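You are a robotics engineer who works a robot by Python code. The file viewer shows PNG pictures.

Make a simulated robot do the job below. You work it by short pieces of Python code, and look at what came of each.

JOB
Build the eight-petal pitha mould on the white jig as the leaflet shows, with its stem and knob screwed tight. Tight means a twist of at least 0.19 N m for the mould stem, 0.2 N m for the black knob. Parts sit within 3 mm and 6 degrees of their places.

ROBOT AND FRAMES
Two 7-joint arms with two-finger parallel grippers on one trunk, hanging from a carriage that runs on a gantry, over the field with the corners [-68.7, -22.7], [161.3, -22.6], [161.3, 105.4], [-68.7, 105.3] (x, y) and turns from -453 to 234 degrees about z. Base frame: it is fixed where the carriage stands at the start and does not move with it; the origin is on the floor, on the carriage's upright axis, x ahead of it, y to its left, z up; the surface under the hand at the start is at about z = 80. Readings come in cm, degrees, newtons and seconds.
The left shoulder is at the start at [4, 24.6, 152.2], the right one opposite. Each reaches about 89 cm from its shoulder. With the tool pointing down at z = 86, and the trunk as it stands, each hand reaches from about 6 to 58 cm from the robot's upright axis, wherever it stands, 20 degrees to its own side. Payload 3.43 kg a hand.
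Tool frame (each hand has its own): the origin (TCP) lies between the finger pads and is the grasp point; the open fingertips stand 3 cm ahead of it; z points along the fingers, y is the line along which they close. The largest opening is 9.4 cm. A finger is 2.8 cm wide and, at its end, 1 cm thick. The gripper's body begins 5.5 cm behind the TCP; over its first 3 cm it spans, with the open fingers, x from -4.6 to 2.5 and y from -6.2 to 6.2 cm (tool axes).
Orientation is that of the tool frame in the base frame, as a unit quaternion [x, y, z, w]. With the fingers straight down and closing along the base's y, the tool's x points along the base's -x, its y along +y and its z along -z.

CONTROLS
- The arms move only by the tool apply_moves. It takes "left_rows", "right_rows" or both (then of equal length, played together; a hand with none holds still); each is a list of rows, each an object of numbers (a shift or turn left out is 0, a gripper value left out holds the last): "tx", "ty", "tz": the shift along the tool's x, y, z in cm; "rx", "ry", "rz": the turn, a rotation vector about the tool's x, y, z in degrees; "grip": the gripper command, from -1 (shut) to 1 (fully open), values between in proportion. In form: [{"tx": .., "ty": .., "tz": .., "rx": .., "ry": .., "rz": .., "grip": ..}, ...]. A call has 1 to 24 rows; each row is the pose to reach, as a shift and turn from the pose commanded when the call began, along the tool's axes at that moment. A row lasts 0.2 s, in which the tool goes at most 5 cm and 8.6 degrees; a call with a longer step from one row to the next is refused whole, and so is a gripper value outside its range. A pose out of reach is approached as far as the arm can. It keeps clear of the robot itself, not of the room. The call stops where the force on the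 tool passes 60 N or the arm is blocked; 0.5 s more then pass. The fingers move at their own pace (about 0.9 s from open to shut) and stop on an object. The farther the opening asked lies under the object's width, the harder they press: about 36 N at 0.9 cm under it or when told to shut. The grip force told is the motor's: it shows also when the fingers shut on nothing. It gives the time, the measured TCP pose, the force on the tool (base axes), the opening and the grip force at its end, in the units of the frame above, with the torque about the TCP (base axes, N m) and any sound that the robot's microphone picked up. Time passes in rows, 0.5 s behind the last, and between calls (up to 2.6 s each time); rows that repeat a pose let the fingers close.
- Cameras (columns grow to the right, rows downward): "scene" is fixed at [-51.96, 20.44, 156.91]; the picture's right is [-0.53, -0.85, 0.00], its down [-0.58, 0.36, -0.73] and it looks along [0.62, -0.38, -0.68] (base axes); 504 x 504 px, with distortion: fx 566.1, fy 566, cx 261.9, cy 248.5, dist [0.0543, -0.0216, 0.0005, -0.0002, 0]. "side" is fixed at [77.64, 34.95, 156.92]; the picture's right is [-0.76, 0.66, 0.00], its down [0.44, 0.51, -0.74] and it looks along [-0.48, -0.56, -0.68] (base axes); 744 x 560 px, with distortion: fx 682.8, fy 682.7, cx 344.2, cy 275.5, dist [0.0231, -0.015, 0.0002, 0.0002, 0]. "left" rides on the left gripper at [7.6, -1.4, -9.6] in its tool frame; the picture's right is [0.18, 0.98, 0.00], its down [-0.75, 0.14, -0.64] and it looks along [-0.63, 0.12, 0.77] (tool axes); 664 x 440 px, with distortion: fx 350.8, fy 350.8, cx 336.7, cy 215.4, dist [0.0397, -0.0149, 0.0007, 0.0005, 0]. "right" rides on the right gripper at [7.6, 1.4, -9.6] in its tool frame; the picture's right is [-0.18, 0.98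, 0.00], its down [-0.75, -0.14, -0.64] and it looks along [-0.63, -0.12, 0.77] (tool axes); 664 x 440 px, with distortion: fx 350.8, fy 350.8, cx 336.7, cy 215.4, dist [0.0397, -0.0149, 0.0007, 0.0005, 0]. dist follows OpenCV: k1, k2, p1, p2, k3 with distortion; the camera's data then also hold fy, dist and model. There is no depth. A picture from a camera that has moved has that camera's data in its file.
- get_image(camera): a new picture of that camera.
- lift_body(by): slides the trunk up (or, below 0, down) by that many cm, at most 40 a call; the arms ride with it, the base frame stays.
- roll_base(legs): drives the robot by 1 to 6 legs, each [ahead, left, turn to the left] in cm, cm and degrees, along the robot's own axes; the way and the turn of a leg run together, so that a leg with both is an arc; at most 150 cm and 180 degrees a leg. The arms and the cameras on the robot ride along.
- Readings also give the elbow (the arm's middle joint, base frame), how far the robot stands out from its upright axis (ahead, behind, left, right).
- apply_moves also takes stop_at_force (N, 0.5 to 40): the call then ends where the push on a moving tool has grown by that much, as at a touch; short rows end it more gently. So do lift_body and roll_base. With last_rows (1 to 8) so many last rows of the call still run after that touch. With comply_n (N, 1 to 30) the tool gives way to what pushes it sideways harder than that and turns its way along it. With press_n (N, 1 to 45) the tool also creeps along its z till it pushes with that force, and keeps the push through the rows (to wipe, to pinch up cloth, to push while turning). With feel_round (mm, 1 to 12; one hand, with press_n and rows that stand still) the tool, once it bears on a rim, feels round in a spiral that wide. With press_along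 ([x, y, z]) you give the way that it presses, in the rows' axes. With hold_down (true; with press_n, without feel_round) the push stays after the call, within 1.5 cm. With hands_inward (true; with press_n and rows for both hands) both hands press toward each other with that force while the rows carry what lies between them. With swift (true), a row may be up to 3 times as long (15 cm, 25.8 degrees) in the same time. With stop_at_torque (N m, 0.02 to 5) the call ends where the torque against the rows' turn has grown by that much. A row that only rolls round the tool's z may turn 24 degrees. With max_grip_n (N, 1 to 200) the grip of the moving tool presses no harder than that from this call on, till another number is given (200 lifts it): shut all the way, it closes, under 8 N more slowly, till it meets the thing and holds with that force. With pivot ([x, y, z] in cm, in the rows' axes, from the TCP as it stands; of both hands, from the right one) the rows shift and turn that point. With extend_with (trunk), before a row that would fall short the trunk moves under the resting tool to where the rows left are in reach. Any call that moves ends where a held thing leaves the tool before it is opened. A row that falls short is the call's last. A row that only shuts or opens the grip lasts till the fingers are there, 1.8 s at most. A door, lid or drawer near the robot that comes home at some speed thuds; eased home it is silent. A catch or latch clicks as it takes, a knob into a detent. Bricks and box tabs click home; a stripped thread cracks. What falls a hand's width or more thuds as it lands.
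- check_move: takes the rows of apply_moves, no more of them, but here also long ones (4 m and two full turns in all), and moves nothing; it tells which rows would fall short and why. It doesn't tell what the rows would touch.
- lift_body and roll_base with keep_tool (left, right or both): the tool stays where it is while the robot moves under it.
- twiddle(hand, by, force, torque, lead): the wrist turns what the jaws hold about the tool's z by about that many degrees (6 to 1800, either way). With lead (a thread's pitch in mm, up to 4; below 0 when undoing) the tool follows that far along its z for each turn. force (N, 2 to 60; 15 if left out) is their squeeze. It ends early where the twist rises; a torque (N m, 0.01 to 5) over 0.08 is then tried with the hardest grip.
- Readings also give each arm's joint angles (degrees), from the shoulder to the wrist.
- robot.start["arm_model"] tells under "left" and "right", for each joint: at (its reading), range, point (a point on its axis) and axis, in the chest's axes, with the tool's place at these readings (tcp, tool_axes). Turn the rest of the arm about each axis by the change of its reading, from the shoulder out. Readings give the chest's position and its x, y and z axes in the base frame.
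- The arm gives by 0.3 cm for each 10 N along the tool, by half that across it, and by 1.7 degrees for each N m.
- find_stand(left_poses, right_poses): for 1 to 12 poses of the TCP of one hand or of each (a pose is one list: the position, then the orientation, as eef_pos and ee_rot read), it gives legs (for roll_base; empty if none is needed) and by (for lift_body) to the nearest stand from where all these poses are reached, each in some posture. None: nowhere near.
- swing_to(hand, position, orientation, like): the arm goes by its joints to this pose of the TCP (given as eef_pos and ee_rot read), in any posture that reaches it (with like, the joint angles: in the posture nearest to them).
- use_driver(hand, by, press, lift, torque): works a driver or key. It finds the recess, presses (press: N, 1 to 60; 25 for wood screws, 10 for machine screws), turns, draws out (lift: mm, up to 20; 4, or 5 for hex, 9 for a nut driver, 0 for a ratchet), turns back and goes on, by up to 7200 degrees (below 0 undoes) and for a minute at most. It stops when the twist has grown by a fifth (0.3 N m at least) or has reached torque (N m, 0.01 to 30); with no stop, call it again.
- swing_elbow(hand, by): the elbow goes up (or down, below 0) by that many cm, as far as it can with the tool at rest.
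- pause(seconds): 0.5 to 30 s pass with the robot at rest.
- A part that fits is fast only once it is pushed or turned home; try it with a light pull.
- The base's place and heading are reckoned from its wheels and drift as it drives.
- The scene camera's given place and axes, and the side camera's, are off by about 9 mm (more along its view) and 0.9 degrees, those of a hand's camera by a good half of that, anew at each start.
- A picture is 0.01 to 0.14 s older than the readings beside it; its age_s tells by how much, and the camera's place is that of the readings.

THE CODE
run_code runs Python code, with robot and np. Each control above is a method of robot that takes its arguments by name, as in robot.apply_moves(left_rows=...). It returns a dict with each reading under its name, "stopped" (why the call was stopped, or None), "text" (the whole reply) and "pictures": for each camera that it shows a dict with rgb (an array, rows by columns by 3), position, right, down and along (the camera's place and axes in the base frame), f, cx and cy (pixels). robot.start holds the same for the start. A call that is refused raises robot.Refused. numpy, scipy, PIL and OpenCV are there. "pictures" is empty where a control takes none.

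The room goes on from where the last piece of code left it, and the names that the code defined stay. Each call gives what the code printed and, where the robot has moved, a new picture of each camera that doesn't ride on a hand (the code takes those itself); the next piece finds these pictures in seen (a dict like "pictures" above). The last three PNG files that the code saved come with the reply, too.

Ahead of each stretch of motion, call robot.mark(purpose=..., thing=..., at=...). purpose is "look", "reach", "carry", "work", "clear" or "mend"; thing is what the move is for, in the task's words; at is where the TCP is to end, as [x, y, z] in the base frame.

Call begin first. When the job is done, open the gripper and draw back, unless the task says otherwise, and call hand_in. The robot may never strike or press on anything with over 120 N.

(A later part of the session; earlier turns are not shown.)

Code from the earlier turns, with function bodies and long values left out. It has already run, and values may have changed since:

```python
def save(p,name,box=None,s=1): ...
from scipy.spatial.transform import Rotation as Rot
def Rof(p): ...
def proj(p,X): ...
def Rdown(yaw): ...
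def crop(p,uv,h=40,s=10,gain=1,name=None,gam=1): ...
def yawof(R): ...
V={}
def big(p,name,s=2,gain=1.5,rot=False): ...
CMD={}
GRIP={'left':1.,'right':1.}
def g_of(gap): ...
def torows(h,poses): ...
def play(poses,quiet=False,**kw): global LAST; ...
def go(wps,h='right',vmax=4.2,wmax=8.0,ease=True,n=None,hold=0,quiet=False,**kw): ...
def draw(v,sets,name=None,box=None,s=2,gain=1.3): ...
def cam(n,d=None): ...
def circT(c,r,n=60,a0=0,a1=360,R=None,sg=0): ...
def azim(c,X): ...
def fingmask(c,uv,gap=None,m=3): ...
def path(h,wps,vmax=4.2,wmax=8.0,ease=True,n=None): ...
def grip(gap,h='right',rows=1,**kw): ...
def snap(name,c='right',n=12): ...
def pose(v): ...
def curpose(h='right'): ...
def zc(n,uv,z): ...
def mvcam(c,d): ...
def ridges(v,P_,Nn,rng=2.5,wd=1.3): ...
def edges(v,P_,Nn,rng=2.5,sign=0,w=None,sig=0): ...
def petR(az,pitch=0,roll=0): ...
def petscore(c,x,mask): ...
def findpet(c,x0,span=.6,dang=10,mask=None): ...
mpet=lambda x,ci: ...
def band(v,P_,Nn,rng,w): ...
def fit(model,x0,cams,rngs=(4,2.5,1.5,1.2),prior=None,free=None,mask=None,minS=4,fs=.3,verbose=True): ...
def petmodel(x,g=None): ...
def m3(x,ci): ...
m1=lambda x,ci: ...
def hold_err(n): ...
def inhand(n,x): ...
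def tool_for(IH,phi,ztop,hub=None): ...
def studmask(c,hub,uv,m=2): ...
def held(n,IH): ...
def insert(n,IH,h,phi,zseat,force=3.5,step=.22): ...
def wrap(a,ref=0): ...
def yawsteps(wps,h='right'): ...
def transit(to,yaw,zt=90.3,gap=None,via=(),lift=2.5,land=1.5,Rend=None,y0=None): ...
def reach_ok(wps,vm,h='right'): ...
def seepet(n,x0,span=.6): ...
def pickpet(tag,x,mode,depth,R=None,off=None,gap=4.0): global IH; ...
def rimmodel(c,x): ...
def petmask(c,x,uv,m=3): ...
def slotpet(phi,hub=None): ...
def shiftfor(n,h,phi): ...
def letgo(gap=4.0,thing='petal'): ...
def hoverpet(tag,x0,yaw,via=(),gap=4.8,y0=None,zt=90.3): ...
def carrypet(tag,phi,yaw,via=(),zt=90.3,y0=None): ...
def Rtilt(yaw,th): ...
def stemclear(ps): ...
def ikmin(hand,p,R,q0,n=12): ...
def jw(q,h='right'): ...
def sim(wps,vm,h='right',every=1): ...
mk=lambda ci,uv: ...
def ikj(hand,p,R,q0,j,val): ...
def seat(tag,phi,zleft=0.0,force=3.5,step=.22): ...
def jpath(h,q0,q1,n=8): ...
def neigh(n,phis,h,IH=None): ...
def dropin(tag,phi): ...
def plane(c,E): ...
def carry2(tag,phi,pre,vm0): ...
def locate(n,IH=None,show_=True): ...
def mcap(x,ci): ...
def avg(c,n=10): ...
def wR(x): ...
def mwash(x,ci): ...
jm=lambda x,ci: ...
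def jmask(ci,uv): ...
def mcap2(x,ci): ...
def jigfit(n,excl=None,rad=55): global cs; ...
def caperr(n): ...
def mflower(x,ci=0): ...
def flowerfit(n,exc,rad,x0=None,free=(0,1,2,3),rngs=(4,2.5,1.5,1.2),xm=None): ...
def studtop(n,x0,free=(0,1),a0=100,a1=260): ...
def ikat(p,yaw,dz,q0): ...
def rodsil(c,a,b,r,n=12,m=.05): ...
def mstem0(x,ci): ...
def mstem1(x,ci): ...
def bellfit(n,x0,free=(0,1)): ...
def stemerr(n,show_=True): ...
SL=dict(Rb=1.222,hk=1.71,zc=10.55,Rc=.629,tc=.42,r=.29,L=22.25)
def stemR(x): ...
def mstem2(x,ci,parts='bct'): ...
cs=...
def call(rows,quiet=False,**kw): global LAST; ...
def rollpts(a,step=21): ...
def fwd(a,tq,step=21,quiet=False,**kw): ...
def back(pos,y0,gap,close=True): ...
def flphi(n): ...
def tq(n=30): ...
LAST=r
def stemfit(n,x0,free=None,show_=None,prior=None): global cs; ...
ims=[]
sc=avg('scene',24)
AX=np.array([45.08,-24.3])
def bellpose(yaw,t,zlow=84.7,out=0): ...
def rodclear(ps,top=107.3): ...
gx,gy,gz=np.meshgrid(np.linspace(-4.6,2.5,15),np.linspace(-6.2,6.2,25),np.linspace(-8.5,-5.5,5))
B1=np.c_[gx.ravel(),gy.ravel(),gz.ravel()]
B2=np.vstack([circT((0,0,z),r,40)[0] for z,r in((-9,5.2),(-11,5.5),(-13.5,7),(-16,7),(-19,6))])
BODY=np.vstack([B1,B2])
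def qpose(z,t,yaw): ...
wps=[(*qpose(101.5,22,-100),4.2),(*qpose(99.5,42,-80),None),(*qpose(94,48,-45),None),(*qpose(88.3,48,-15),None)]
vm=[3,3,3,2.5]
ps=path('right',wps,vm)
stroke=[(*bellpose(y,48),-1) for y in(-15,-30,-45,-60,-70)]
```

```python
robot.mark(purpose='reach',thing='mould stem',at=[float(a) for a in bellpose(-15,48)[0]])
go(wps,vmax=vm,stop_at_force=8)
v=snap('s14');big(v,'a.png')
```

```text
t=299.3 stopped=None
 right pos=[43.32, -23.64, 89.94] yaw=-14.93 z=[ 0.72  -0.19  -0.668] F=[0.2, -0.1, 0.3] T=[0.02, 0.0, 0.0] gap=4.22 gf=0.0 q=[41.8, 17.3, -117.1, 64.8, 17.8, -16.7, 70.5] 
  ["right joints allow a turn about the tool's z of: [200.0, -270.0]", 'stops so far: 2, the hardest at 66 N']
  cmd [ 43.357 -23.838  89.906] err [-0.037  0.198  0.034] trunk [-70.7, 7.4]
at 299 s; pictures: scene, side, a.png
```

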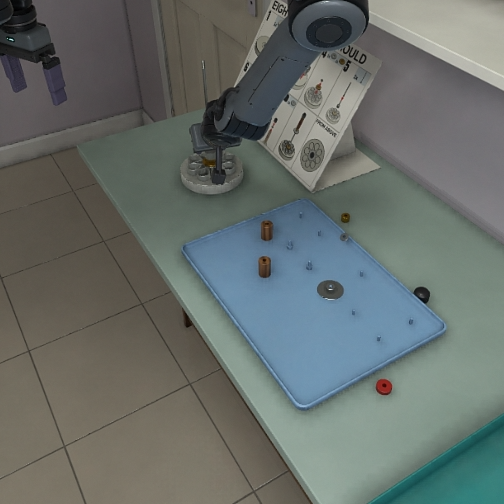

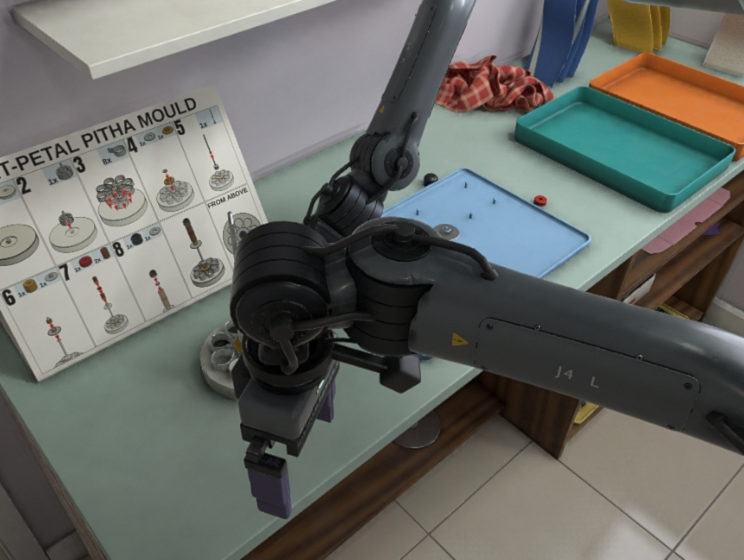

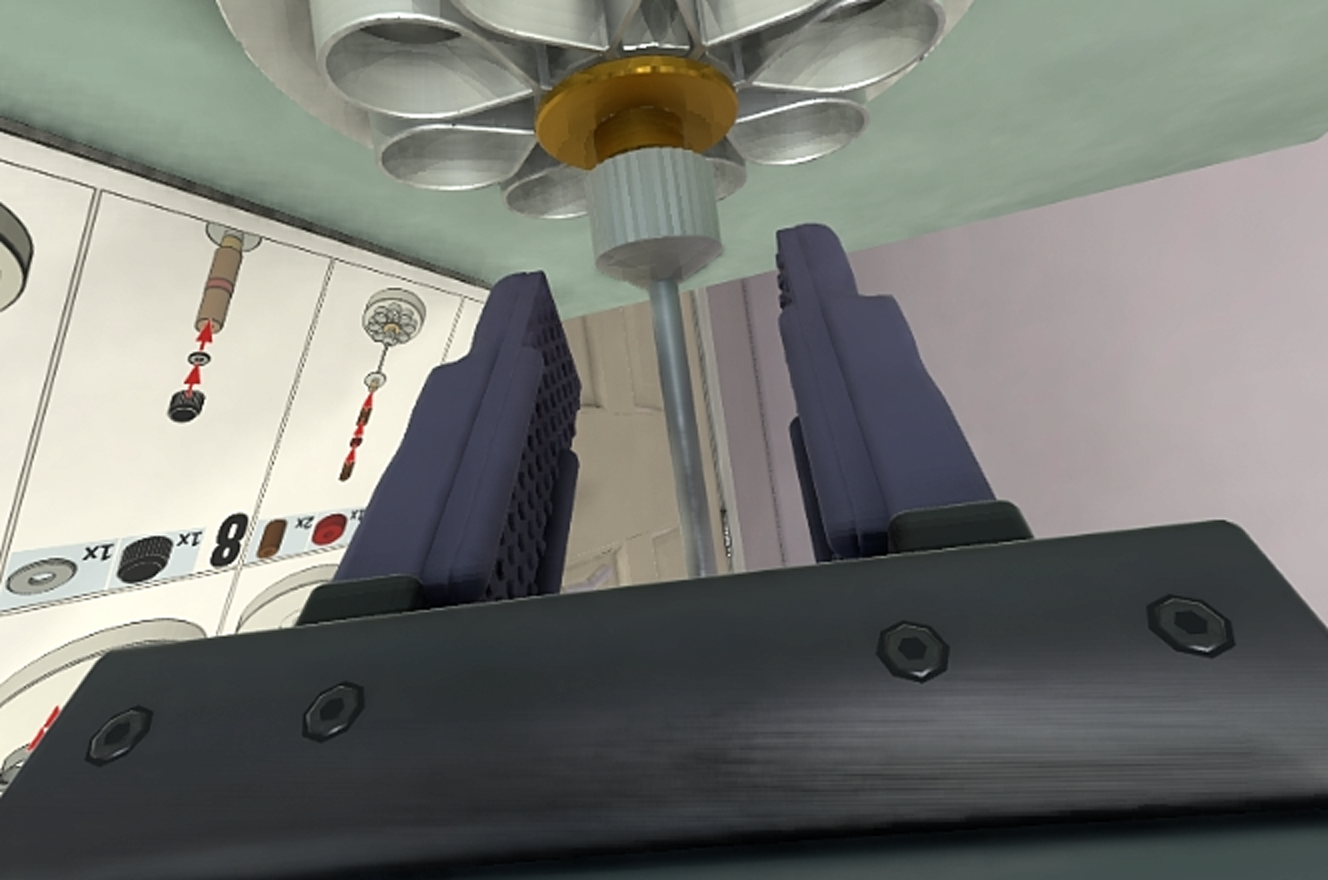

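```python
def mside(x,ci):
    c=cs[ci];a=azim(c,x);P=lambda z:(x[0],x[1],z)
    return [circT(P(x[2]),x[3],24,a-70,a+70),circT(P(x[4]),x[3],24,a-70,a+70)]+rodsil(c,P(x[2]+.2),P(x[4]-.1),x[3],8)+rodsil(c,P(x[4]+1.2),P(x[4]+8),.29,20)+[circT(P(x[5]),1.98,12,a+70,a+125),circT(P(x[5]),1.98,12,a-125,a-70),circT(P(x[6]),1.98,24,a-60,a+60)]
def sidefit(n,x0):
    global cs
    cs=[cam(n)];x=fit(mside,x0,cs,rngs=(7,5,3,2,1.2),free=[0,1,2,4,5,6],mask=lambda ci,uv:fingmask(cs[ci],uv,m=1))
    return x
cs=[cam('s14')];p,R=pose(V['s14']);print(p)
f=fit(mflower,[45.08,-24.3,83.5,-6.6],cs,rngs=(8,5,3,1.5),mask=lambda ci,uv:(uv[:,1]>2)&((uv[:,0]<265)|(uv[:,0]>375)))
x=sidefit('s14',[f[0],f[1],f[2]+1.45,1.222,f[2]+3.15,f[2]+.5,f[2]+.22]);print(x[[2,4,5,6]]-f[2])
a=draw(cs[0],[proj(cs[0],np.vstack([k[0] for k in mside(x,0)])),proj(cs[0],np.vstack([k[0] for k in mflower(f)]))],None,(150,0,480,170),4,1.3)[::-1,::-1];save(np.ascontiguousarray(a),'a.png')
```

```text
[ 43.252 -23.653  89.84 ]
fit [ 45.502 -24.297  83.633  -6.588] n 215 med 0.377
fit [ 45.049 -24.191  85.221   1.222  86.783  84.223  84.046] n 121 med 0.171
[1.588 3.15  0.59  0.413]
at 299 s; pictures: a.png
```

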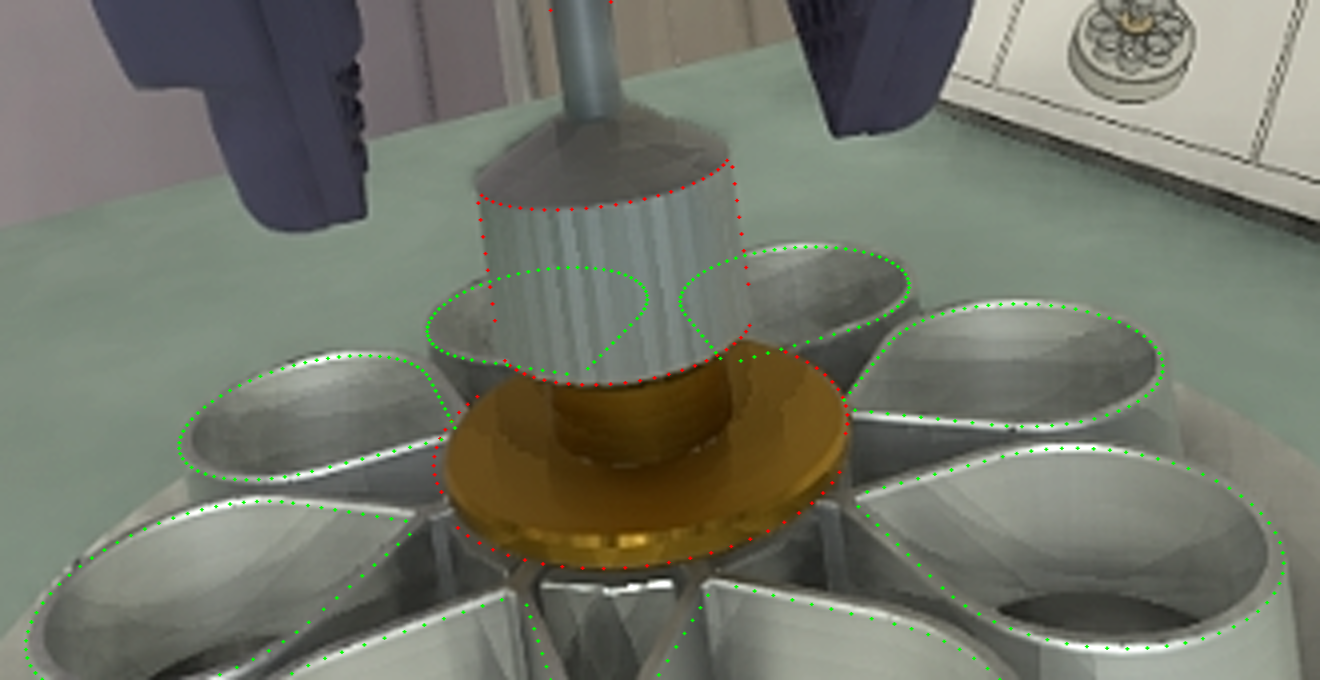

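```python
AX2=np.array([45.22,-24.21]);p,R=pose(V['s14']);R=Rtilt(-15,-48)
tgt=np.r_[AX2,85.1]-R@[1.4,0,3.0];d=tgt-p;print(d)
go([(CMD['right'][0]+d,R,3.5)],vmax=.7,stop_at_force=4)
v=snap('s15');p,R_=pose(v);print(p,tgt)
x=sidefit('s15',x)
f=fit(mflower,f,cs,rngs=(8,5,3,1.5),mask=lambda ci,uv:(uv[:,1]>2)&((uv[:,0]<265)|(uv[:,0]>375))&fingmask(cs[0],uv))
print('bell in tool',R_.T@(np.r_[x[:2],(x[2]+x[4])/2]-p)-[0,0,.3],R_.T@(np.r_[f[:2],(x[2]+x[4])/2]-p)-[0,0,.3])
a=draw(cs[0],[proj(cs[0],np.vstack([k[0] for k in mside(x,0)]))],None,(170,30,500,230),4,1.3)[::-1,::-1];save(np.ascontiguousarray(a),'a.png')
```

```text
[ 0.719 -0.222 -1.692]
t=300.7 stopped=None
 right pos=[44.18, -23.97, 88.3] yaw=-14.83 z=[ 0.72  -0.19  -0.668] F=[0.4, 0.1, 0.7] T=[0.02, 0.01, 0.01] gap=3.54 gf=0.0 q=[39.7, 13.9, -116.3, 57.6, 17.6, -13.5, 71.2] 
  ["right joints allow a turn about the tool's z of: [200.0, -270.0]", 'stops so far: 2, the hardest at 66 N']
  cmd [ 44.076 -24.061  88.214] err [0.104 0.091 0.086] trunk [-70.7, 7.4]
[ 44.094 -23.898  88.133] [ 43.971 -23.875  88.148]
fit [ 45.066 -24.197  85.179   1.222  86.751  84.202  84.002] n 112 med 0.175
fit [ 45.532 -24.341  83.632  -6.335] n 236 med 0.372
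bell in tool [ 0.934 -0.042  1.904] [ 0.609 -0.06   2.267]
at 301 s; pictures: scene, side, a.png
```

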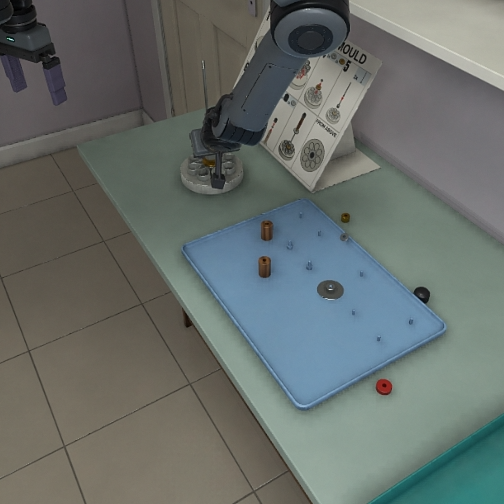

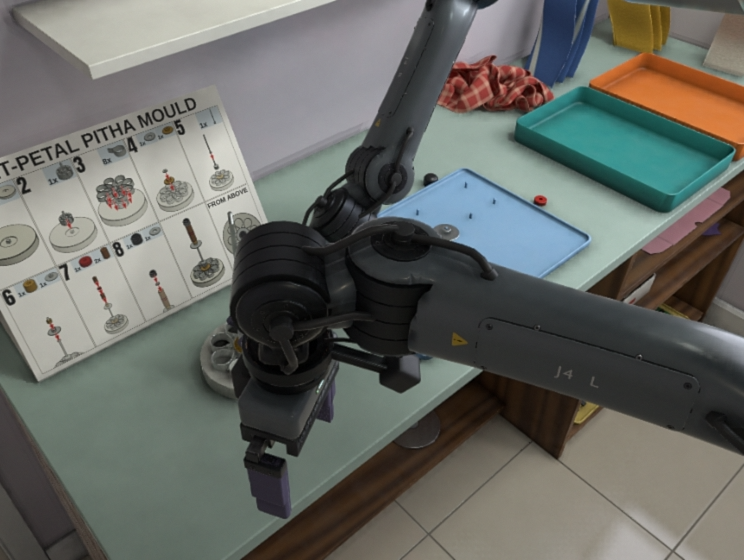

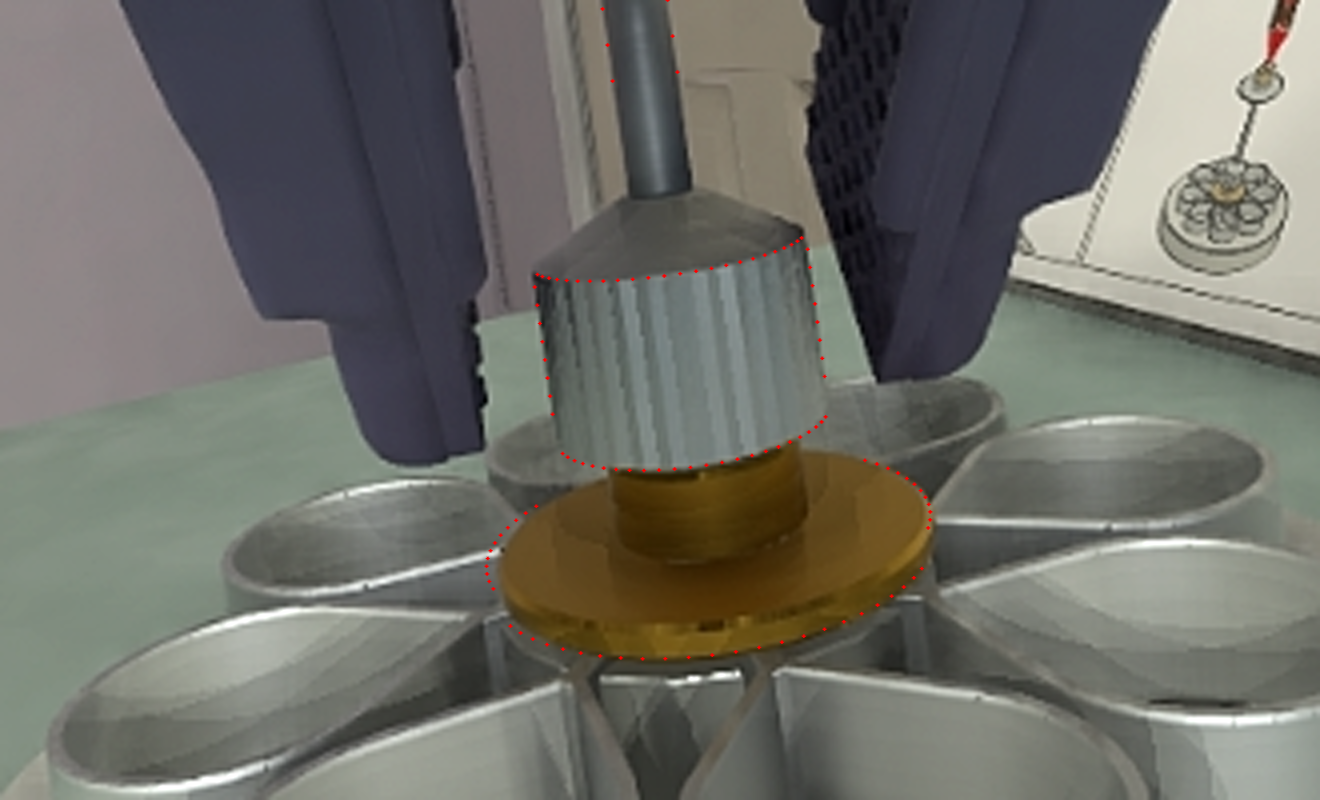

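```python
PIV=np.array([.68,0,2.2])
grip(0,max_grip_n=24)
snap('s16')
def axtq(r):
    R=Rot.from_quat(r['right_ee_rot']).as_matrix();return np.array(r['right_wrist_torque'])-np.cross(R@PIV/100,r['right_contact_force'])
def belturn(a,tqs,step=1.5):
    p,R=CMD['right'];k=R.T@[0,0,-1.];n=int(np.ceil(a/step))
    rows=[dict(zip(('rx','ry','rz'),map(float,k*a*(i+1)/n)),grip=-1) for i in range(n)]
    r=call(rows,pivot=[float(x) for x in PIV],stop_at_torque=tqs)
    Q=Rot.from_euler('z',-a,degrees=True).as_matrix();c=p+R@PIV;CMD['right']=[c+Q@(p-c),Q@R]
    if r['stopped']:CMD['right']=[np.array(r['right_eef_pos']),Rot.from_quat(r['right_ee_rot']).as_matrix()]
    print('torque about axis',axtq(r));return r
print(axtq(LAST))
robot.mark(purpose='work',thing='mould stem',at=[float(a) for a in CMD['right'][0]])
r=belturn(20,.3)
v=snap('s17');cs=[cam('s17')]
f=fit(mflower,f,cs,rngs=(8,5,3,1.5),mask=lambda ci,uv:(uv[:,1]>2)&((uv[:,0]<265)|(uv[:,0]>375))&fingmask(cs[0],uv))
save(np.vstack([np.ascontiguousarray(draw(V[n],[],None,(170,30,500,180),4,1.3)[::-1,::-1]) for n in('s16','s17')]),'a.png')
```

```text
t=301.7 stopped=None
 right pos=[44.14, -24.0, 88.29] yaw=-14.93 z=[ 0.72  -0.19  -0.668] F=[-0.3, 0.2, 0.4] T=[0.03, -0.01, 0.02] gap=2.43 gf=21.2 q=[39.7, 13.9, -116.2, 57.6, 17.5, -13.5, 71.1] 
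  ["right joints allow a turn about the tool's z of: [200.0, -270.0]", 'stops so far: 2, the hardest at 66 N']
  cmd [ 44.076 -24.061  88.214] err [0.064 0.061 0.076] trunk [-70.7, 7.4]
[ 0.027 -0.011  0.019]
t=305.6 stopped=None
 right pos=[44.27, -23.54, 88.15] yaw=-34.37 z=[ 0.613 -0.419 -0.67 ] F=[-1.5, -1.0, 0.1] T=[0.0, -0.02, 0.23] gap=2.43 gf=20.9 q=[34.1, 11.1, -110.7, 58.0, 23.4, -30.2, 74.7] 
  ["right joints allow a turn about the tool's z of: [180.0, -290.0]", 'stops so far: 2, the hardest at 66 N']
torque about axis [ 0.02  -0.049  0.25 ]
fit [ 45.543 -24.51   83.639  -6.826] n 246 med 0.438
at 306 s; pictures: scene, side, a.png
```

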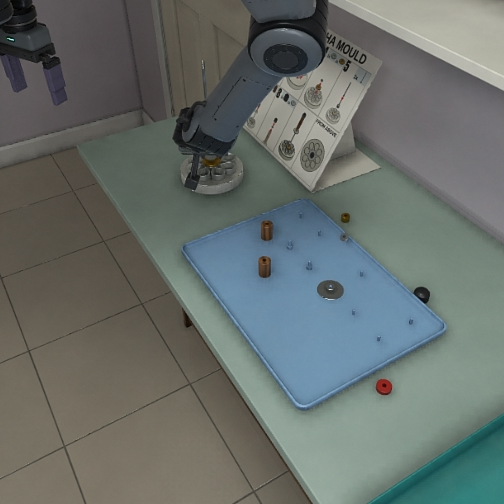

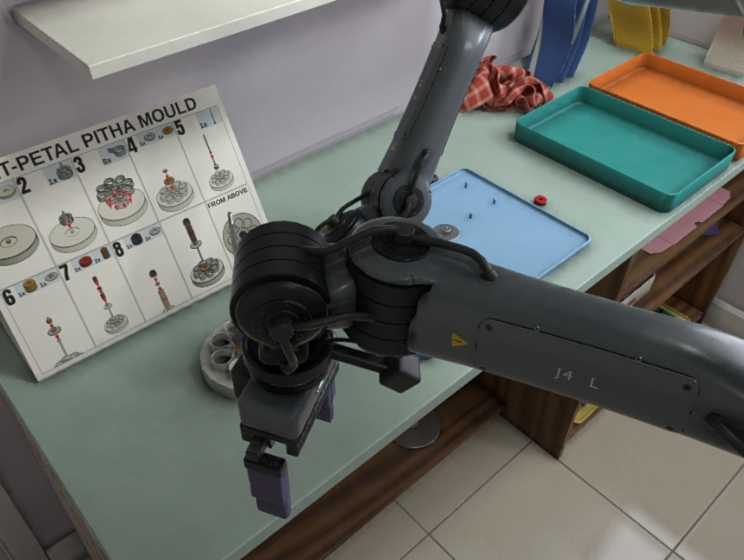

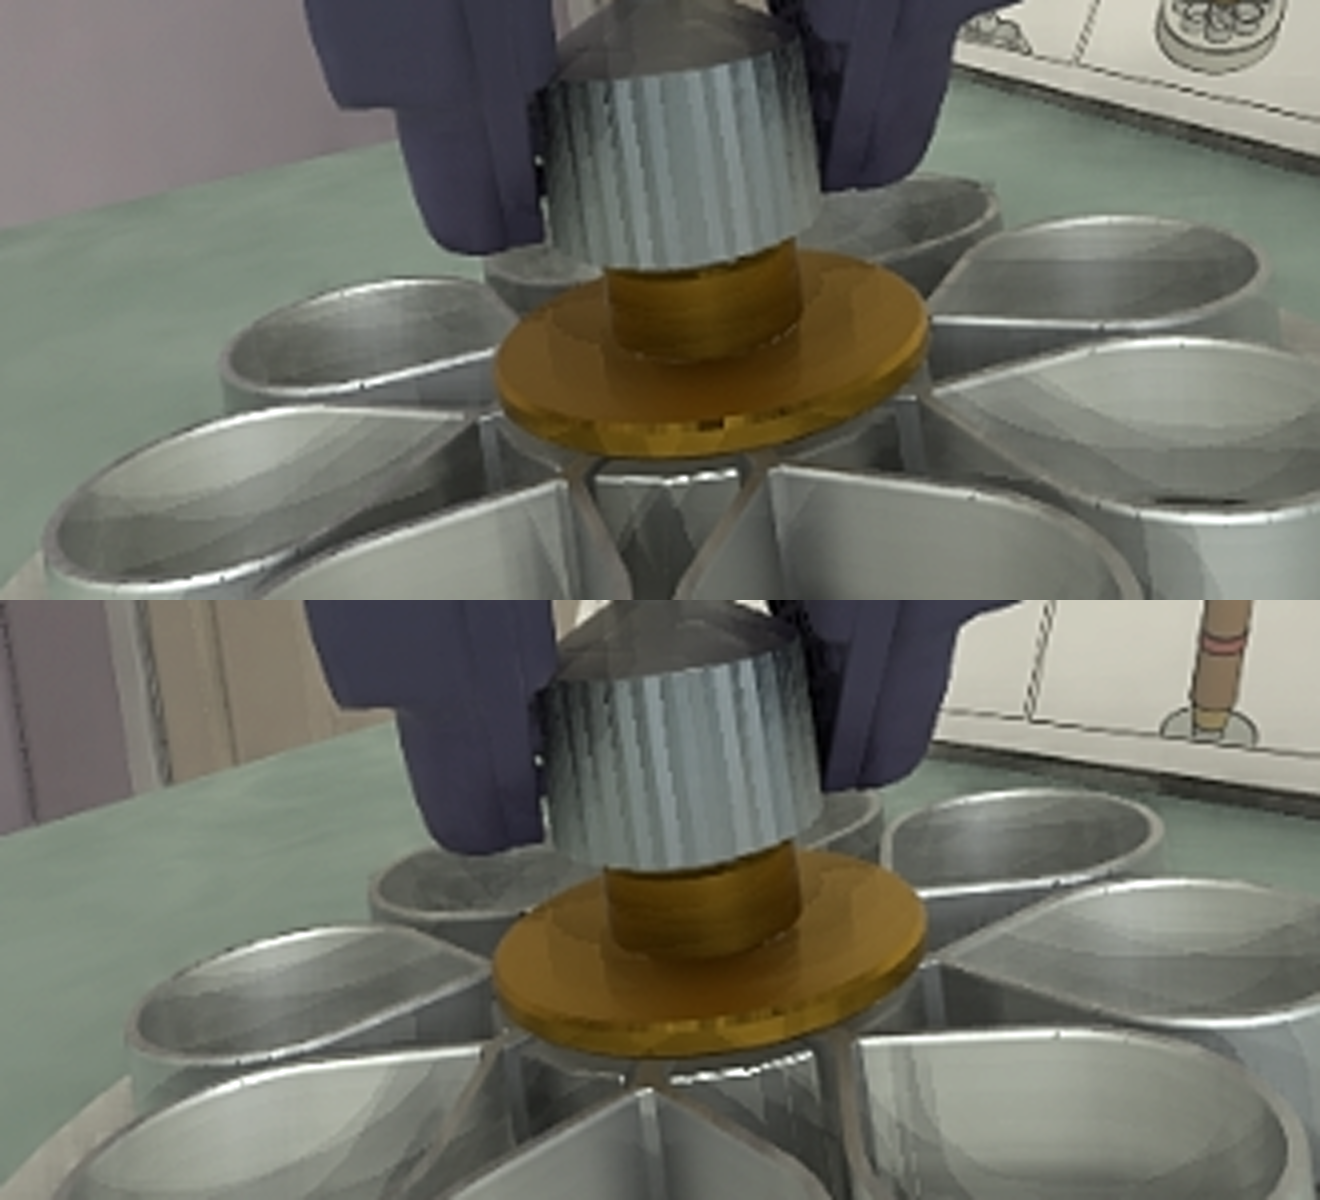

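```python
r=belturn(14,.12)
v=snap('s18');cs=[cam('s18')]
f=fit(mflower,f,cs,rngs=(8,5,3,1.5),mask=lambda ci,uv:(uv[:,1]>2)&((uv[:,0]<265)|(uv[:,0]>375))&fingmask(cs[0],uv))
save(np.vstack([np.ascontiguousarray(draw(V[n],[],None,(170,30,500,180),4,1.3)[::-1,::-1]) for n in('s17','s18')]),'a.png')
```

```text
t=307.9 stopped=None
 right pos=[44.36, -23.55, 88.17] yaw=-48.53 z=[ 0.488 -0.556 -0.673] F=[-0.2, -0.1, 0.2] T=[-0.01, 0.02, 0.21] gap=2.45 gf=20.3 q=[29.6, 6.7, -105.8, 54.4, 28.0, -40.3, 76.2] 
  ["right joints allow a turn about the tool's z of: [160.0, -310.0]", 'stops so far: 2, the hardest at 66 N']
torque about axis [-0.006  0.018  0.213]
fit [ 45.334 -24.596  83.614  -6.897] n 256 med 0.478
at 308 s; pictures: scene, side, a.png
```

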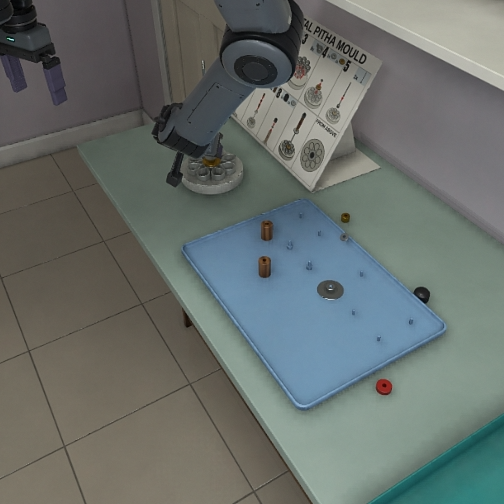

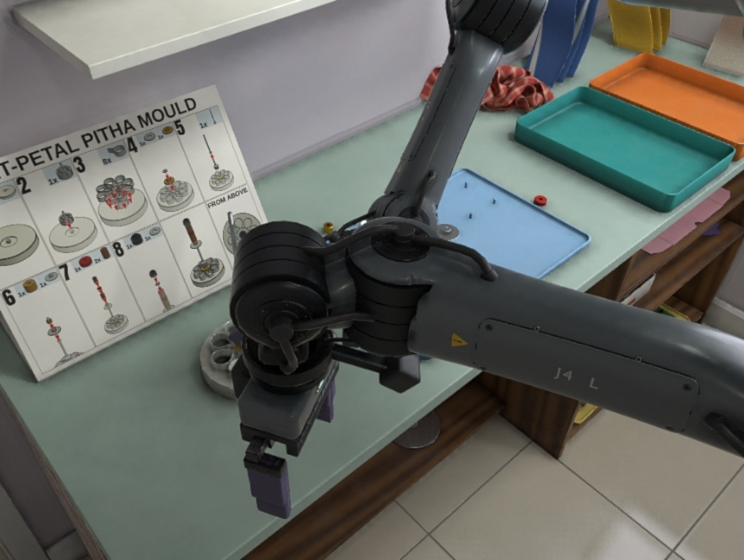

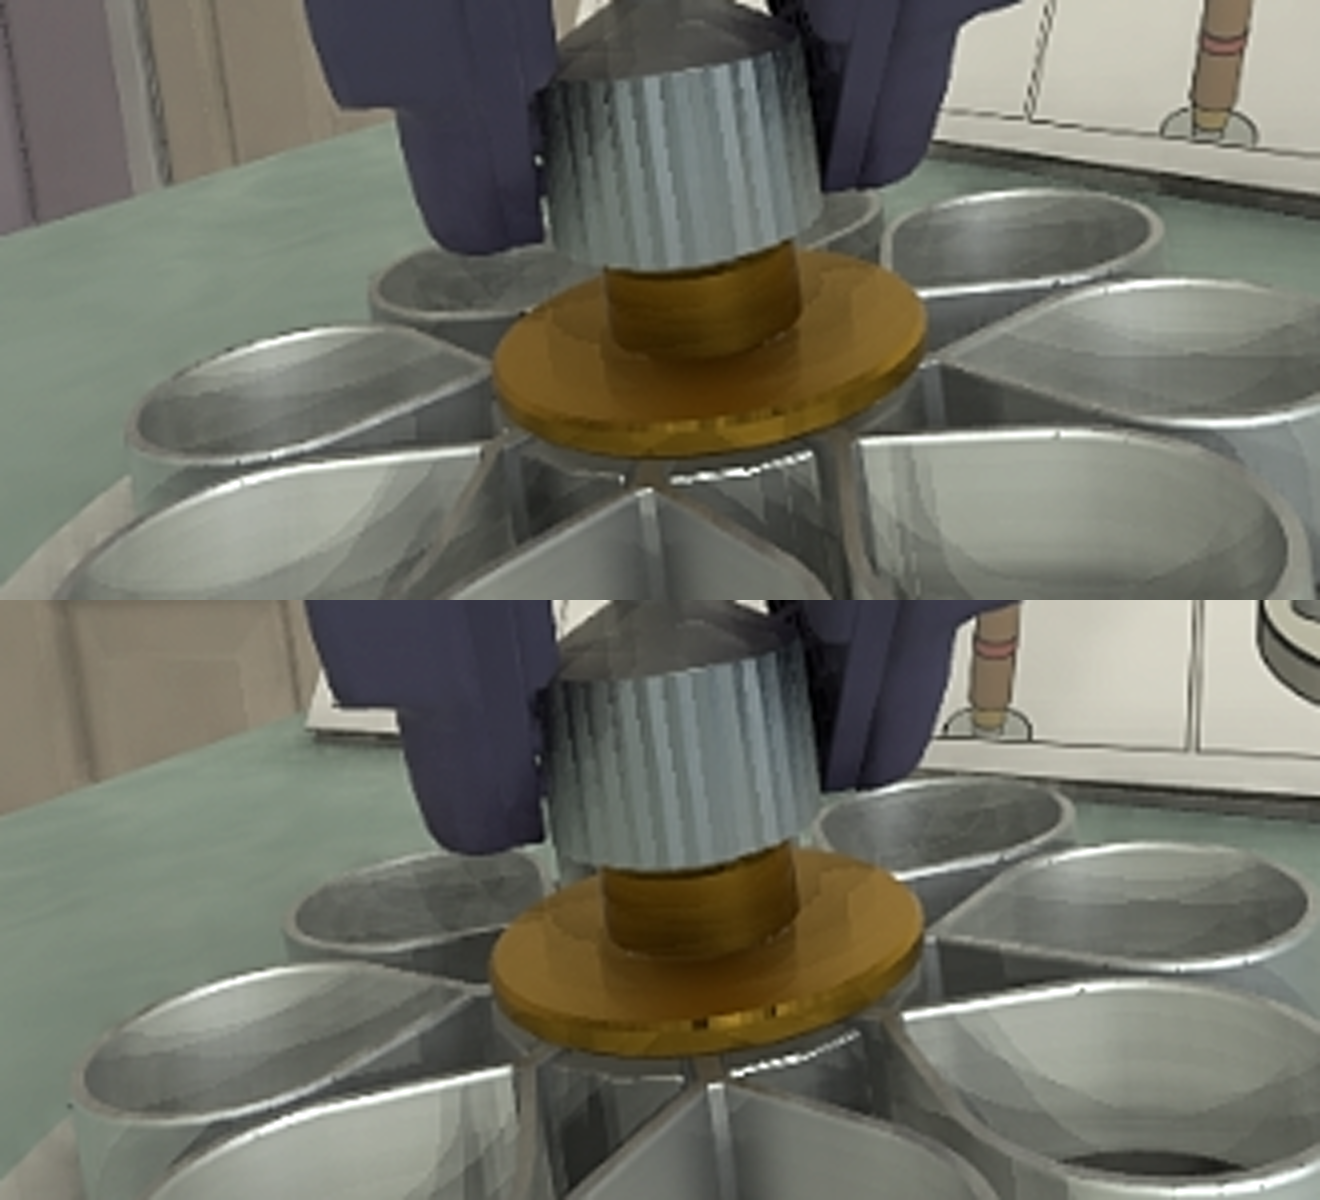

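```python
grip(0,max_grip_n=200);print(axtq(LAST))
r=belturn(13,.14)
v=snap('s19');cs=[cam('s19')]
f=fit(mflower,f,cs,rngs=(8,5,3,1.5),mask=lambda ci,uv:(uv[:,1]>2)&((uv[:,0]<265)|(uv[:,0]>375))&fingmask(cs[0],uv))
save(np.vstack([np.ascontiguousarray(draw(V[n],[],None,(170,30,500,180),4,1.3)[::-1,::-1]) for n in('s18','s19')]),'a.png')
```

```text
t=308.5 stopped=None
 right pos=[44.36, -23.54, 88.16] yaw=-48.80 z=[ 0.486 -0.559 -0.672] F=[-0.8, -1.6, 0.9] T=[-0.02, -0.01, 0.15] gap=2.4 gf=34.8 q=[29.6, 6.6, -105.7, 54.3, 28.1, -40.4, 76.2] 
  ["right joints allow a turn about the tool's z of: [160.0, -310.0]", 'stops so far: 2, the hardest at 66 N']
  cmd [ 44.442 -23.475  88.214] err [-0.082 -0.065 -0.054] trunk [-70.7, 7.4]
[ 0.02  -0.019  0.169]
t=310.9 stopped=None
 right pos=[44.74, -23.41, 88.4] yaw=-61.35 z=[ 0.356 -0.653 -0.669] F=[1.6, -2.0, -0.1] T=[-0.06, 0.08, 0.24] gap=2.41 gf=33.7 q=[27.0, 0.7, -103.1, 47.5, 31.5, -47.9, 80.2] 
  ["right joints allow a turn about the tool's z of: [120.0, -330.0]", 'stops so far: 2, the hardest at 66 N']
torque about axis [-0.022  0.111  0.235]
fit [ 45.261 -24.608  83.691  -7.385] n 249 med 0.54
at 311 s; pictures: scene, side, a.png
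```

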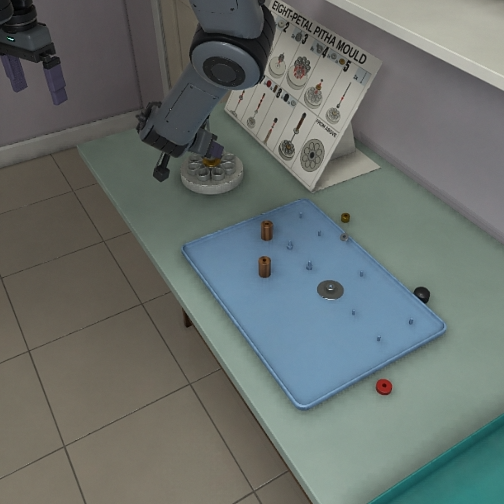

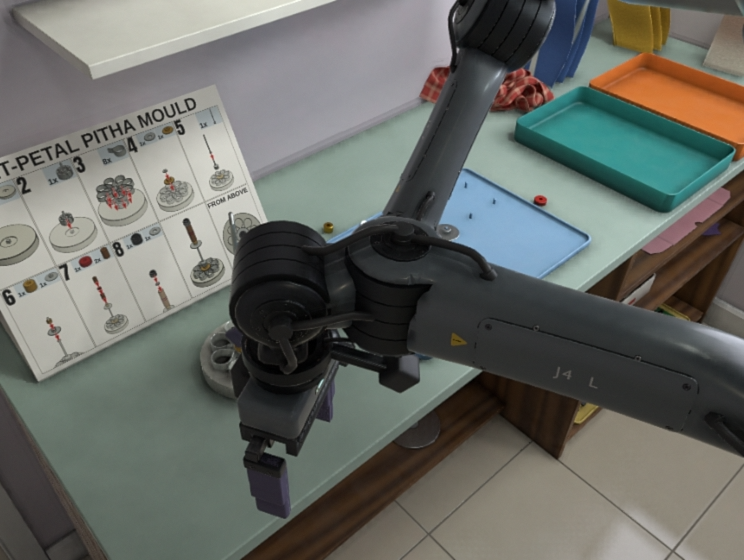

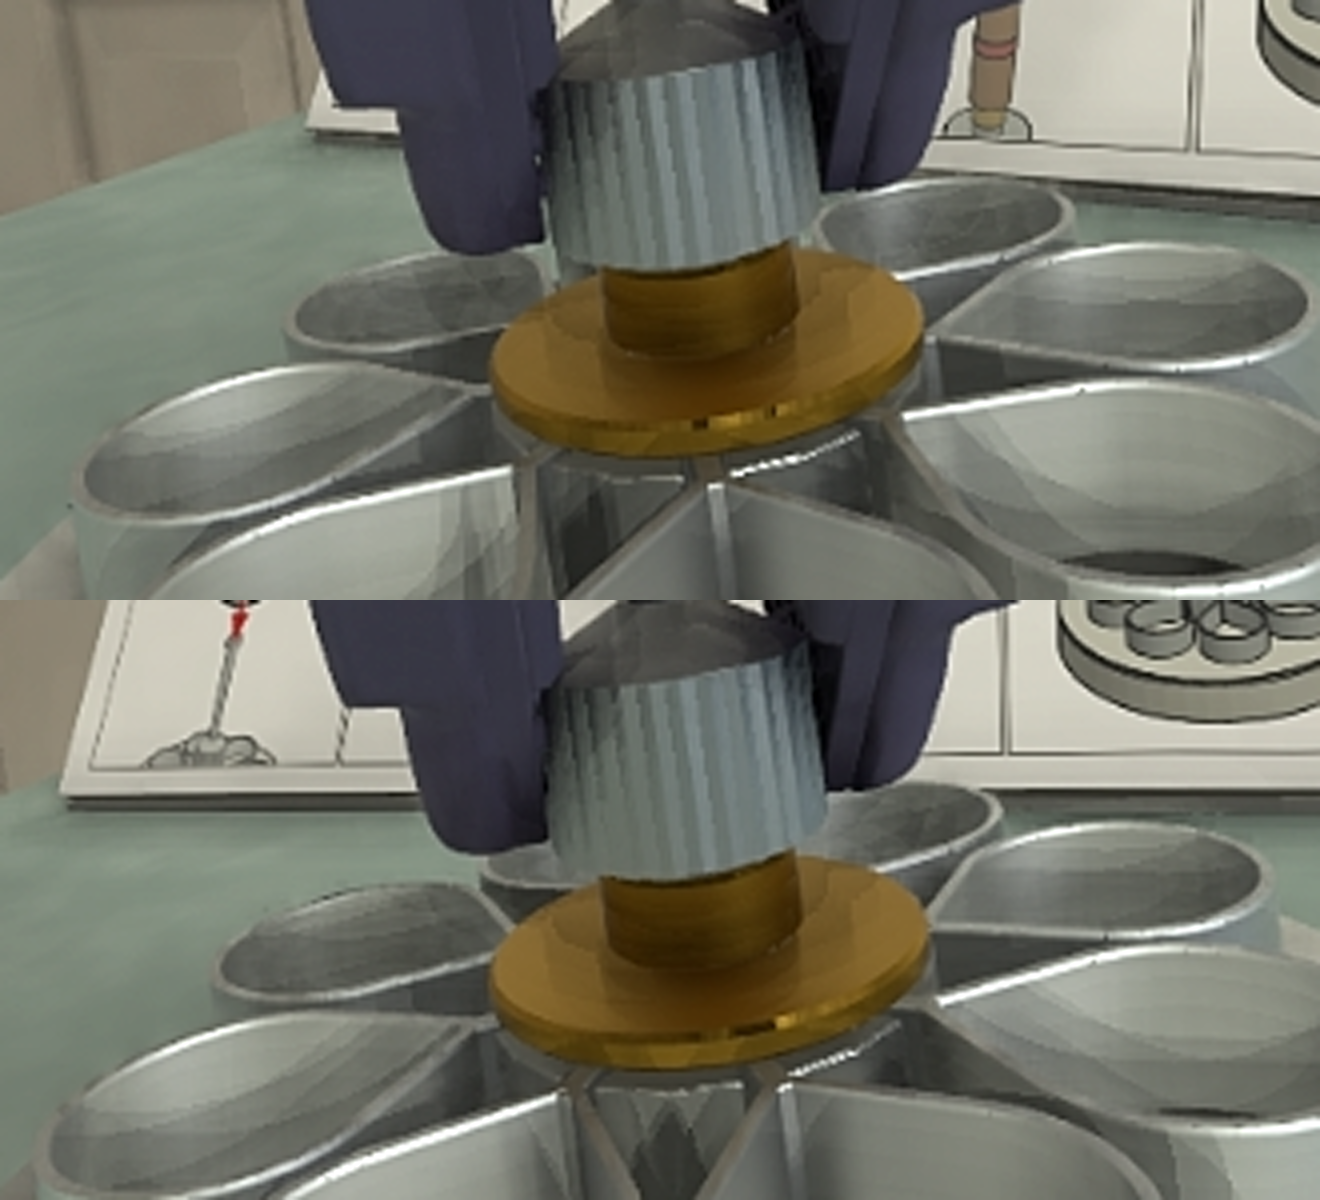

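```python
from scipy.ndimage import map_coordinates
def mbell(x,ci):
    c=cs[ci];a=azim(c,x);P=lambda z:(x[0],x[1],z)
    return [circT(P(x[2]),x[3],30,a-65,a+65),circT(P(x[4]),x[3],30,a-65,a+65)]+rodsil(c,P(x[2]-.85),P(x[2]-.15),.9,10)+[circT(P(x[5]),1.98,12,a+70,a+125),circT(P(x[5]),1.98,12,a-125,a-70),circT(P(x[6]),1.98,24,a-60,a+60)]
rowsI=[];UW={}
for n in('s14','s15','s16','s17','s18','s19'):
    cs=[cam(n)];p,R=pose(V[n]);c0=p+R@(PIV+[0,-.05,.3]) if n>'s15' else np.array([45.45,-24.3,85.9])
    x=fit(mbell,[c0[0],c0[1],85.1,1.26,86.75,84.12,83.9],cs,rngs=(6,4,2,1.2),free=[0,1,2,4,5,6],mask=lambda ci,uv:fingmask(cs[ci],uv,m=0))
    a=azim(cs[0],x);A=np.arange(-65,65.01,.1);Z=np.linspace(x[4]+.15,x[2]-.15,150)
    AA,ZZ=np.meshgrid(np.radians(a+A),Z);P_=np.c_[x[0]+1.26*np.cos(AA).ravel(),x[1]+1.26*np.sin(AA).ravel(),ZZ.ravel()];uv=proj(cs[0],P_)
    im=np.stack([map_coordinates(V[n]['f32'][...,k],[uv[:,1],uv[:,0]],order=3).reshape(AA.shape) for k in range(3)],-1);UW[n]=(a,A,im)
    rowsI.append(np.clip((im-np.percentile(im,3))*3,0,255).astype(np.uint8));print(n,'azimuth',a)
save(np.vstack(rowsI),'a.png')
```

```text
fit [ 45.554 -24.435  84.977   1.26   86.62   83.997  83.71 ] n 118 med 0.276
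s14 azimuth 159.2560615889249
fit [ 45.281 -24.328  85.107   1.26   86.71   84.099  83.878] n 109 med 0.216
s15 azimuth 159.00253267167435
fit [ 45.537 -24.437  85.02    1.26   86.666  84.032  83.756] n 113 med 0.269
s16 azimuth 159.0451515893631
fit [ 45.28  -24.371  85.129   1.26   86.743  84.123  83.922] n 109 med 0.253
s17 azimuth 139.68053464333298
fit [ 45.216 -24.487  85.052   1.26   86.678  84.059  83.828] n 111 med 0.28
s18 azimuth 125.57955734084372
fit [ 45.232 -24.533  85.097   1.26   86.727  84.125  83.864] n 103 med 0.228
s19 azimuth 112.7163481832172
at 311 s; pictures: a.png
```

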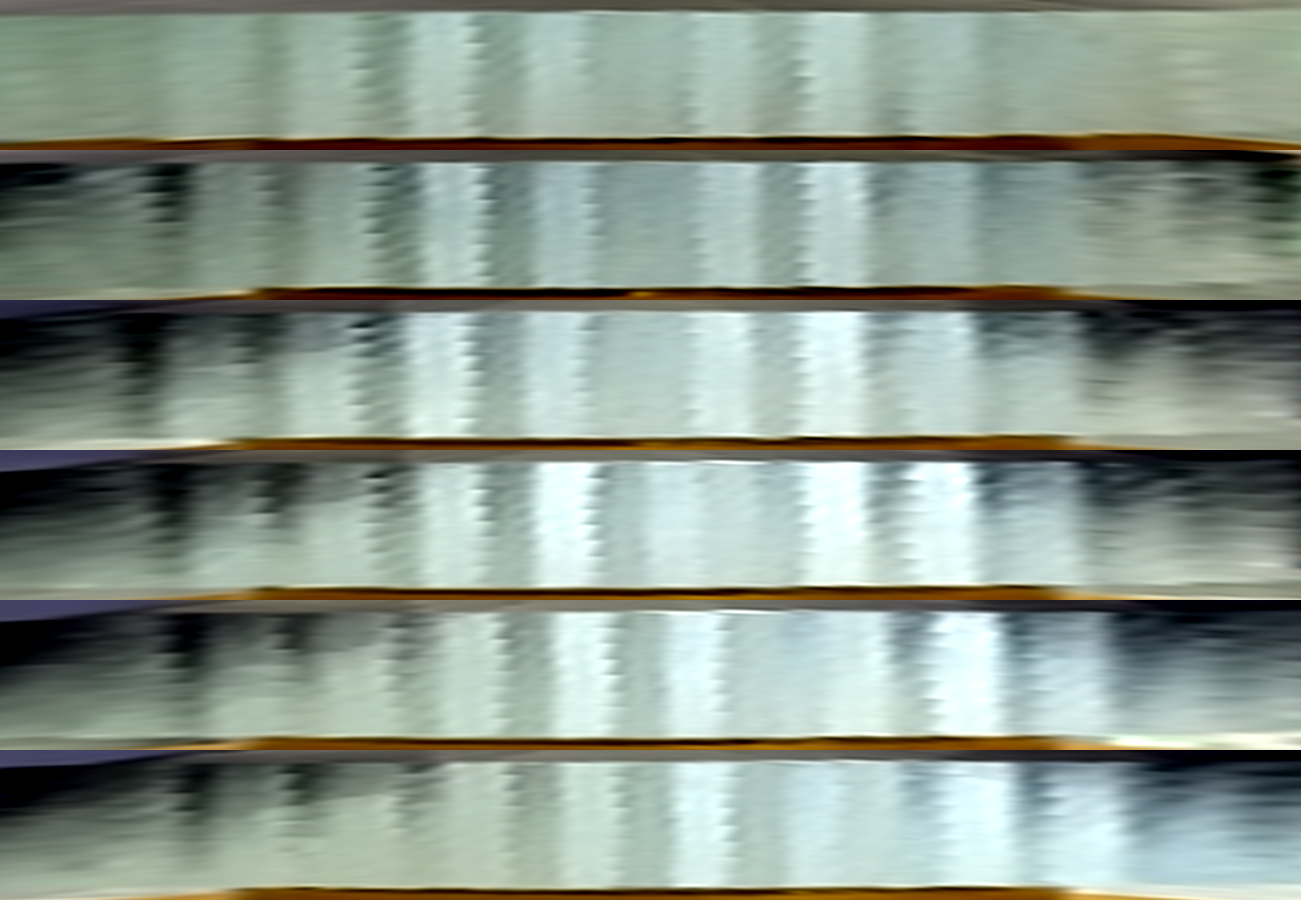

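```python
p,R=CMD['right'];c=p+R@PIV;print(c,yawof(R))
def about(a):
    Q=Rot.from_euler('z',a,degrees=True).as_matrix();return c+Q@(p-c),Q@R
g=g_of(3.4)
ps=[(p,R,g)]+[(*about(a),g) for a in rollpts(50,8.2)];ps+=[ps[-1],(*ps[-1][:2],-1)]
play({'right':ps});print(axtq(LAST))
snap('s20')
r=belturn(48,.31,step=2.2)
v=snap('s21');cs=[cam('s21')]
f=fit(mflower,[45.4,-24.45,83.63,-7],cs,rngs=(8,5,3,1.5),mask=lambda ci,uv:(uv[:,1]>2)&((uv[:,0]<265)|(uv[:,0]>375))&fingmask(cs[0],uv))
save(np.vstack([np.ascontiguousarray(draw(V[n],[],None,(170,30,500,180),4,1.3)[::-1,::-1]) for n in('s20','s21')]),'a.png')
```

```text
[ 45.216 -24.366  86.237] -62.0
t=314.3 stopped=None
 right pos=[44.04, -24.04, 88.28] yaw=-11.92 z=[ 0.726 -0.153 -0.67 ] F=[-0.2, -0.1, 0.5] T=[-0.01, 0.0, 0.0] gap=2.41 gf=36.2 q=[40.9, 14.0, -117.7, 57.5, 16.7, -11.3, 70.9] 
  ["right joints allow a turn about the tool's z of: [200.0, -270.0]", 'stops so far: 2, the hardest at 66 N']
  cmd [ 44.062 -24.121  88.214] err [-0.022  0.081  0.066] trunk [-70.7, 7.4]
[-0.007  0.002  0.002]
t=316.9 stopped=stopped in row 7 (right hand): the torque grew by the amount asked; the commanded pose is now the measured one
 right pos=[44.14, -23.81, 88.18] yaw=-22.99 z=[ 0.681 -0.289 -0.673] F=[0.1, -0.2, 0.2] T=[0.0, 0.07, -0.01] gap=2.4 gf=35.7 q=[37.2, 13.3, -113.2, 58.6, 19.2, -20.8, 72.2] 
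  ["right joints allow a turn about the tool's z of: [190.0, -270.0]", 'stops so far: 2, the hardest at 66 N', 'stopped in row 7 (right hand): the torque grew by the amount asked; the commanded pose is now the measured one']
torque about axis [ 0.005  0.074 -0.008]
fit [ 45.473 -24.399  83.664  -7.139] n 229 med 0.4
at 317 s; pictures: scene, side, a.png
```

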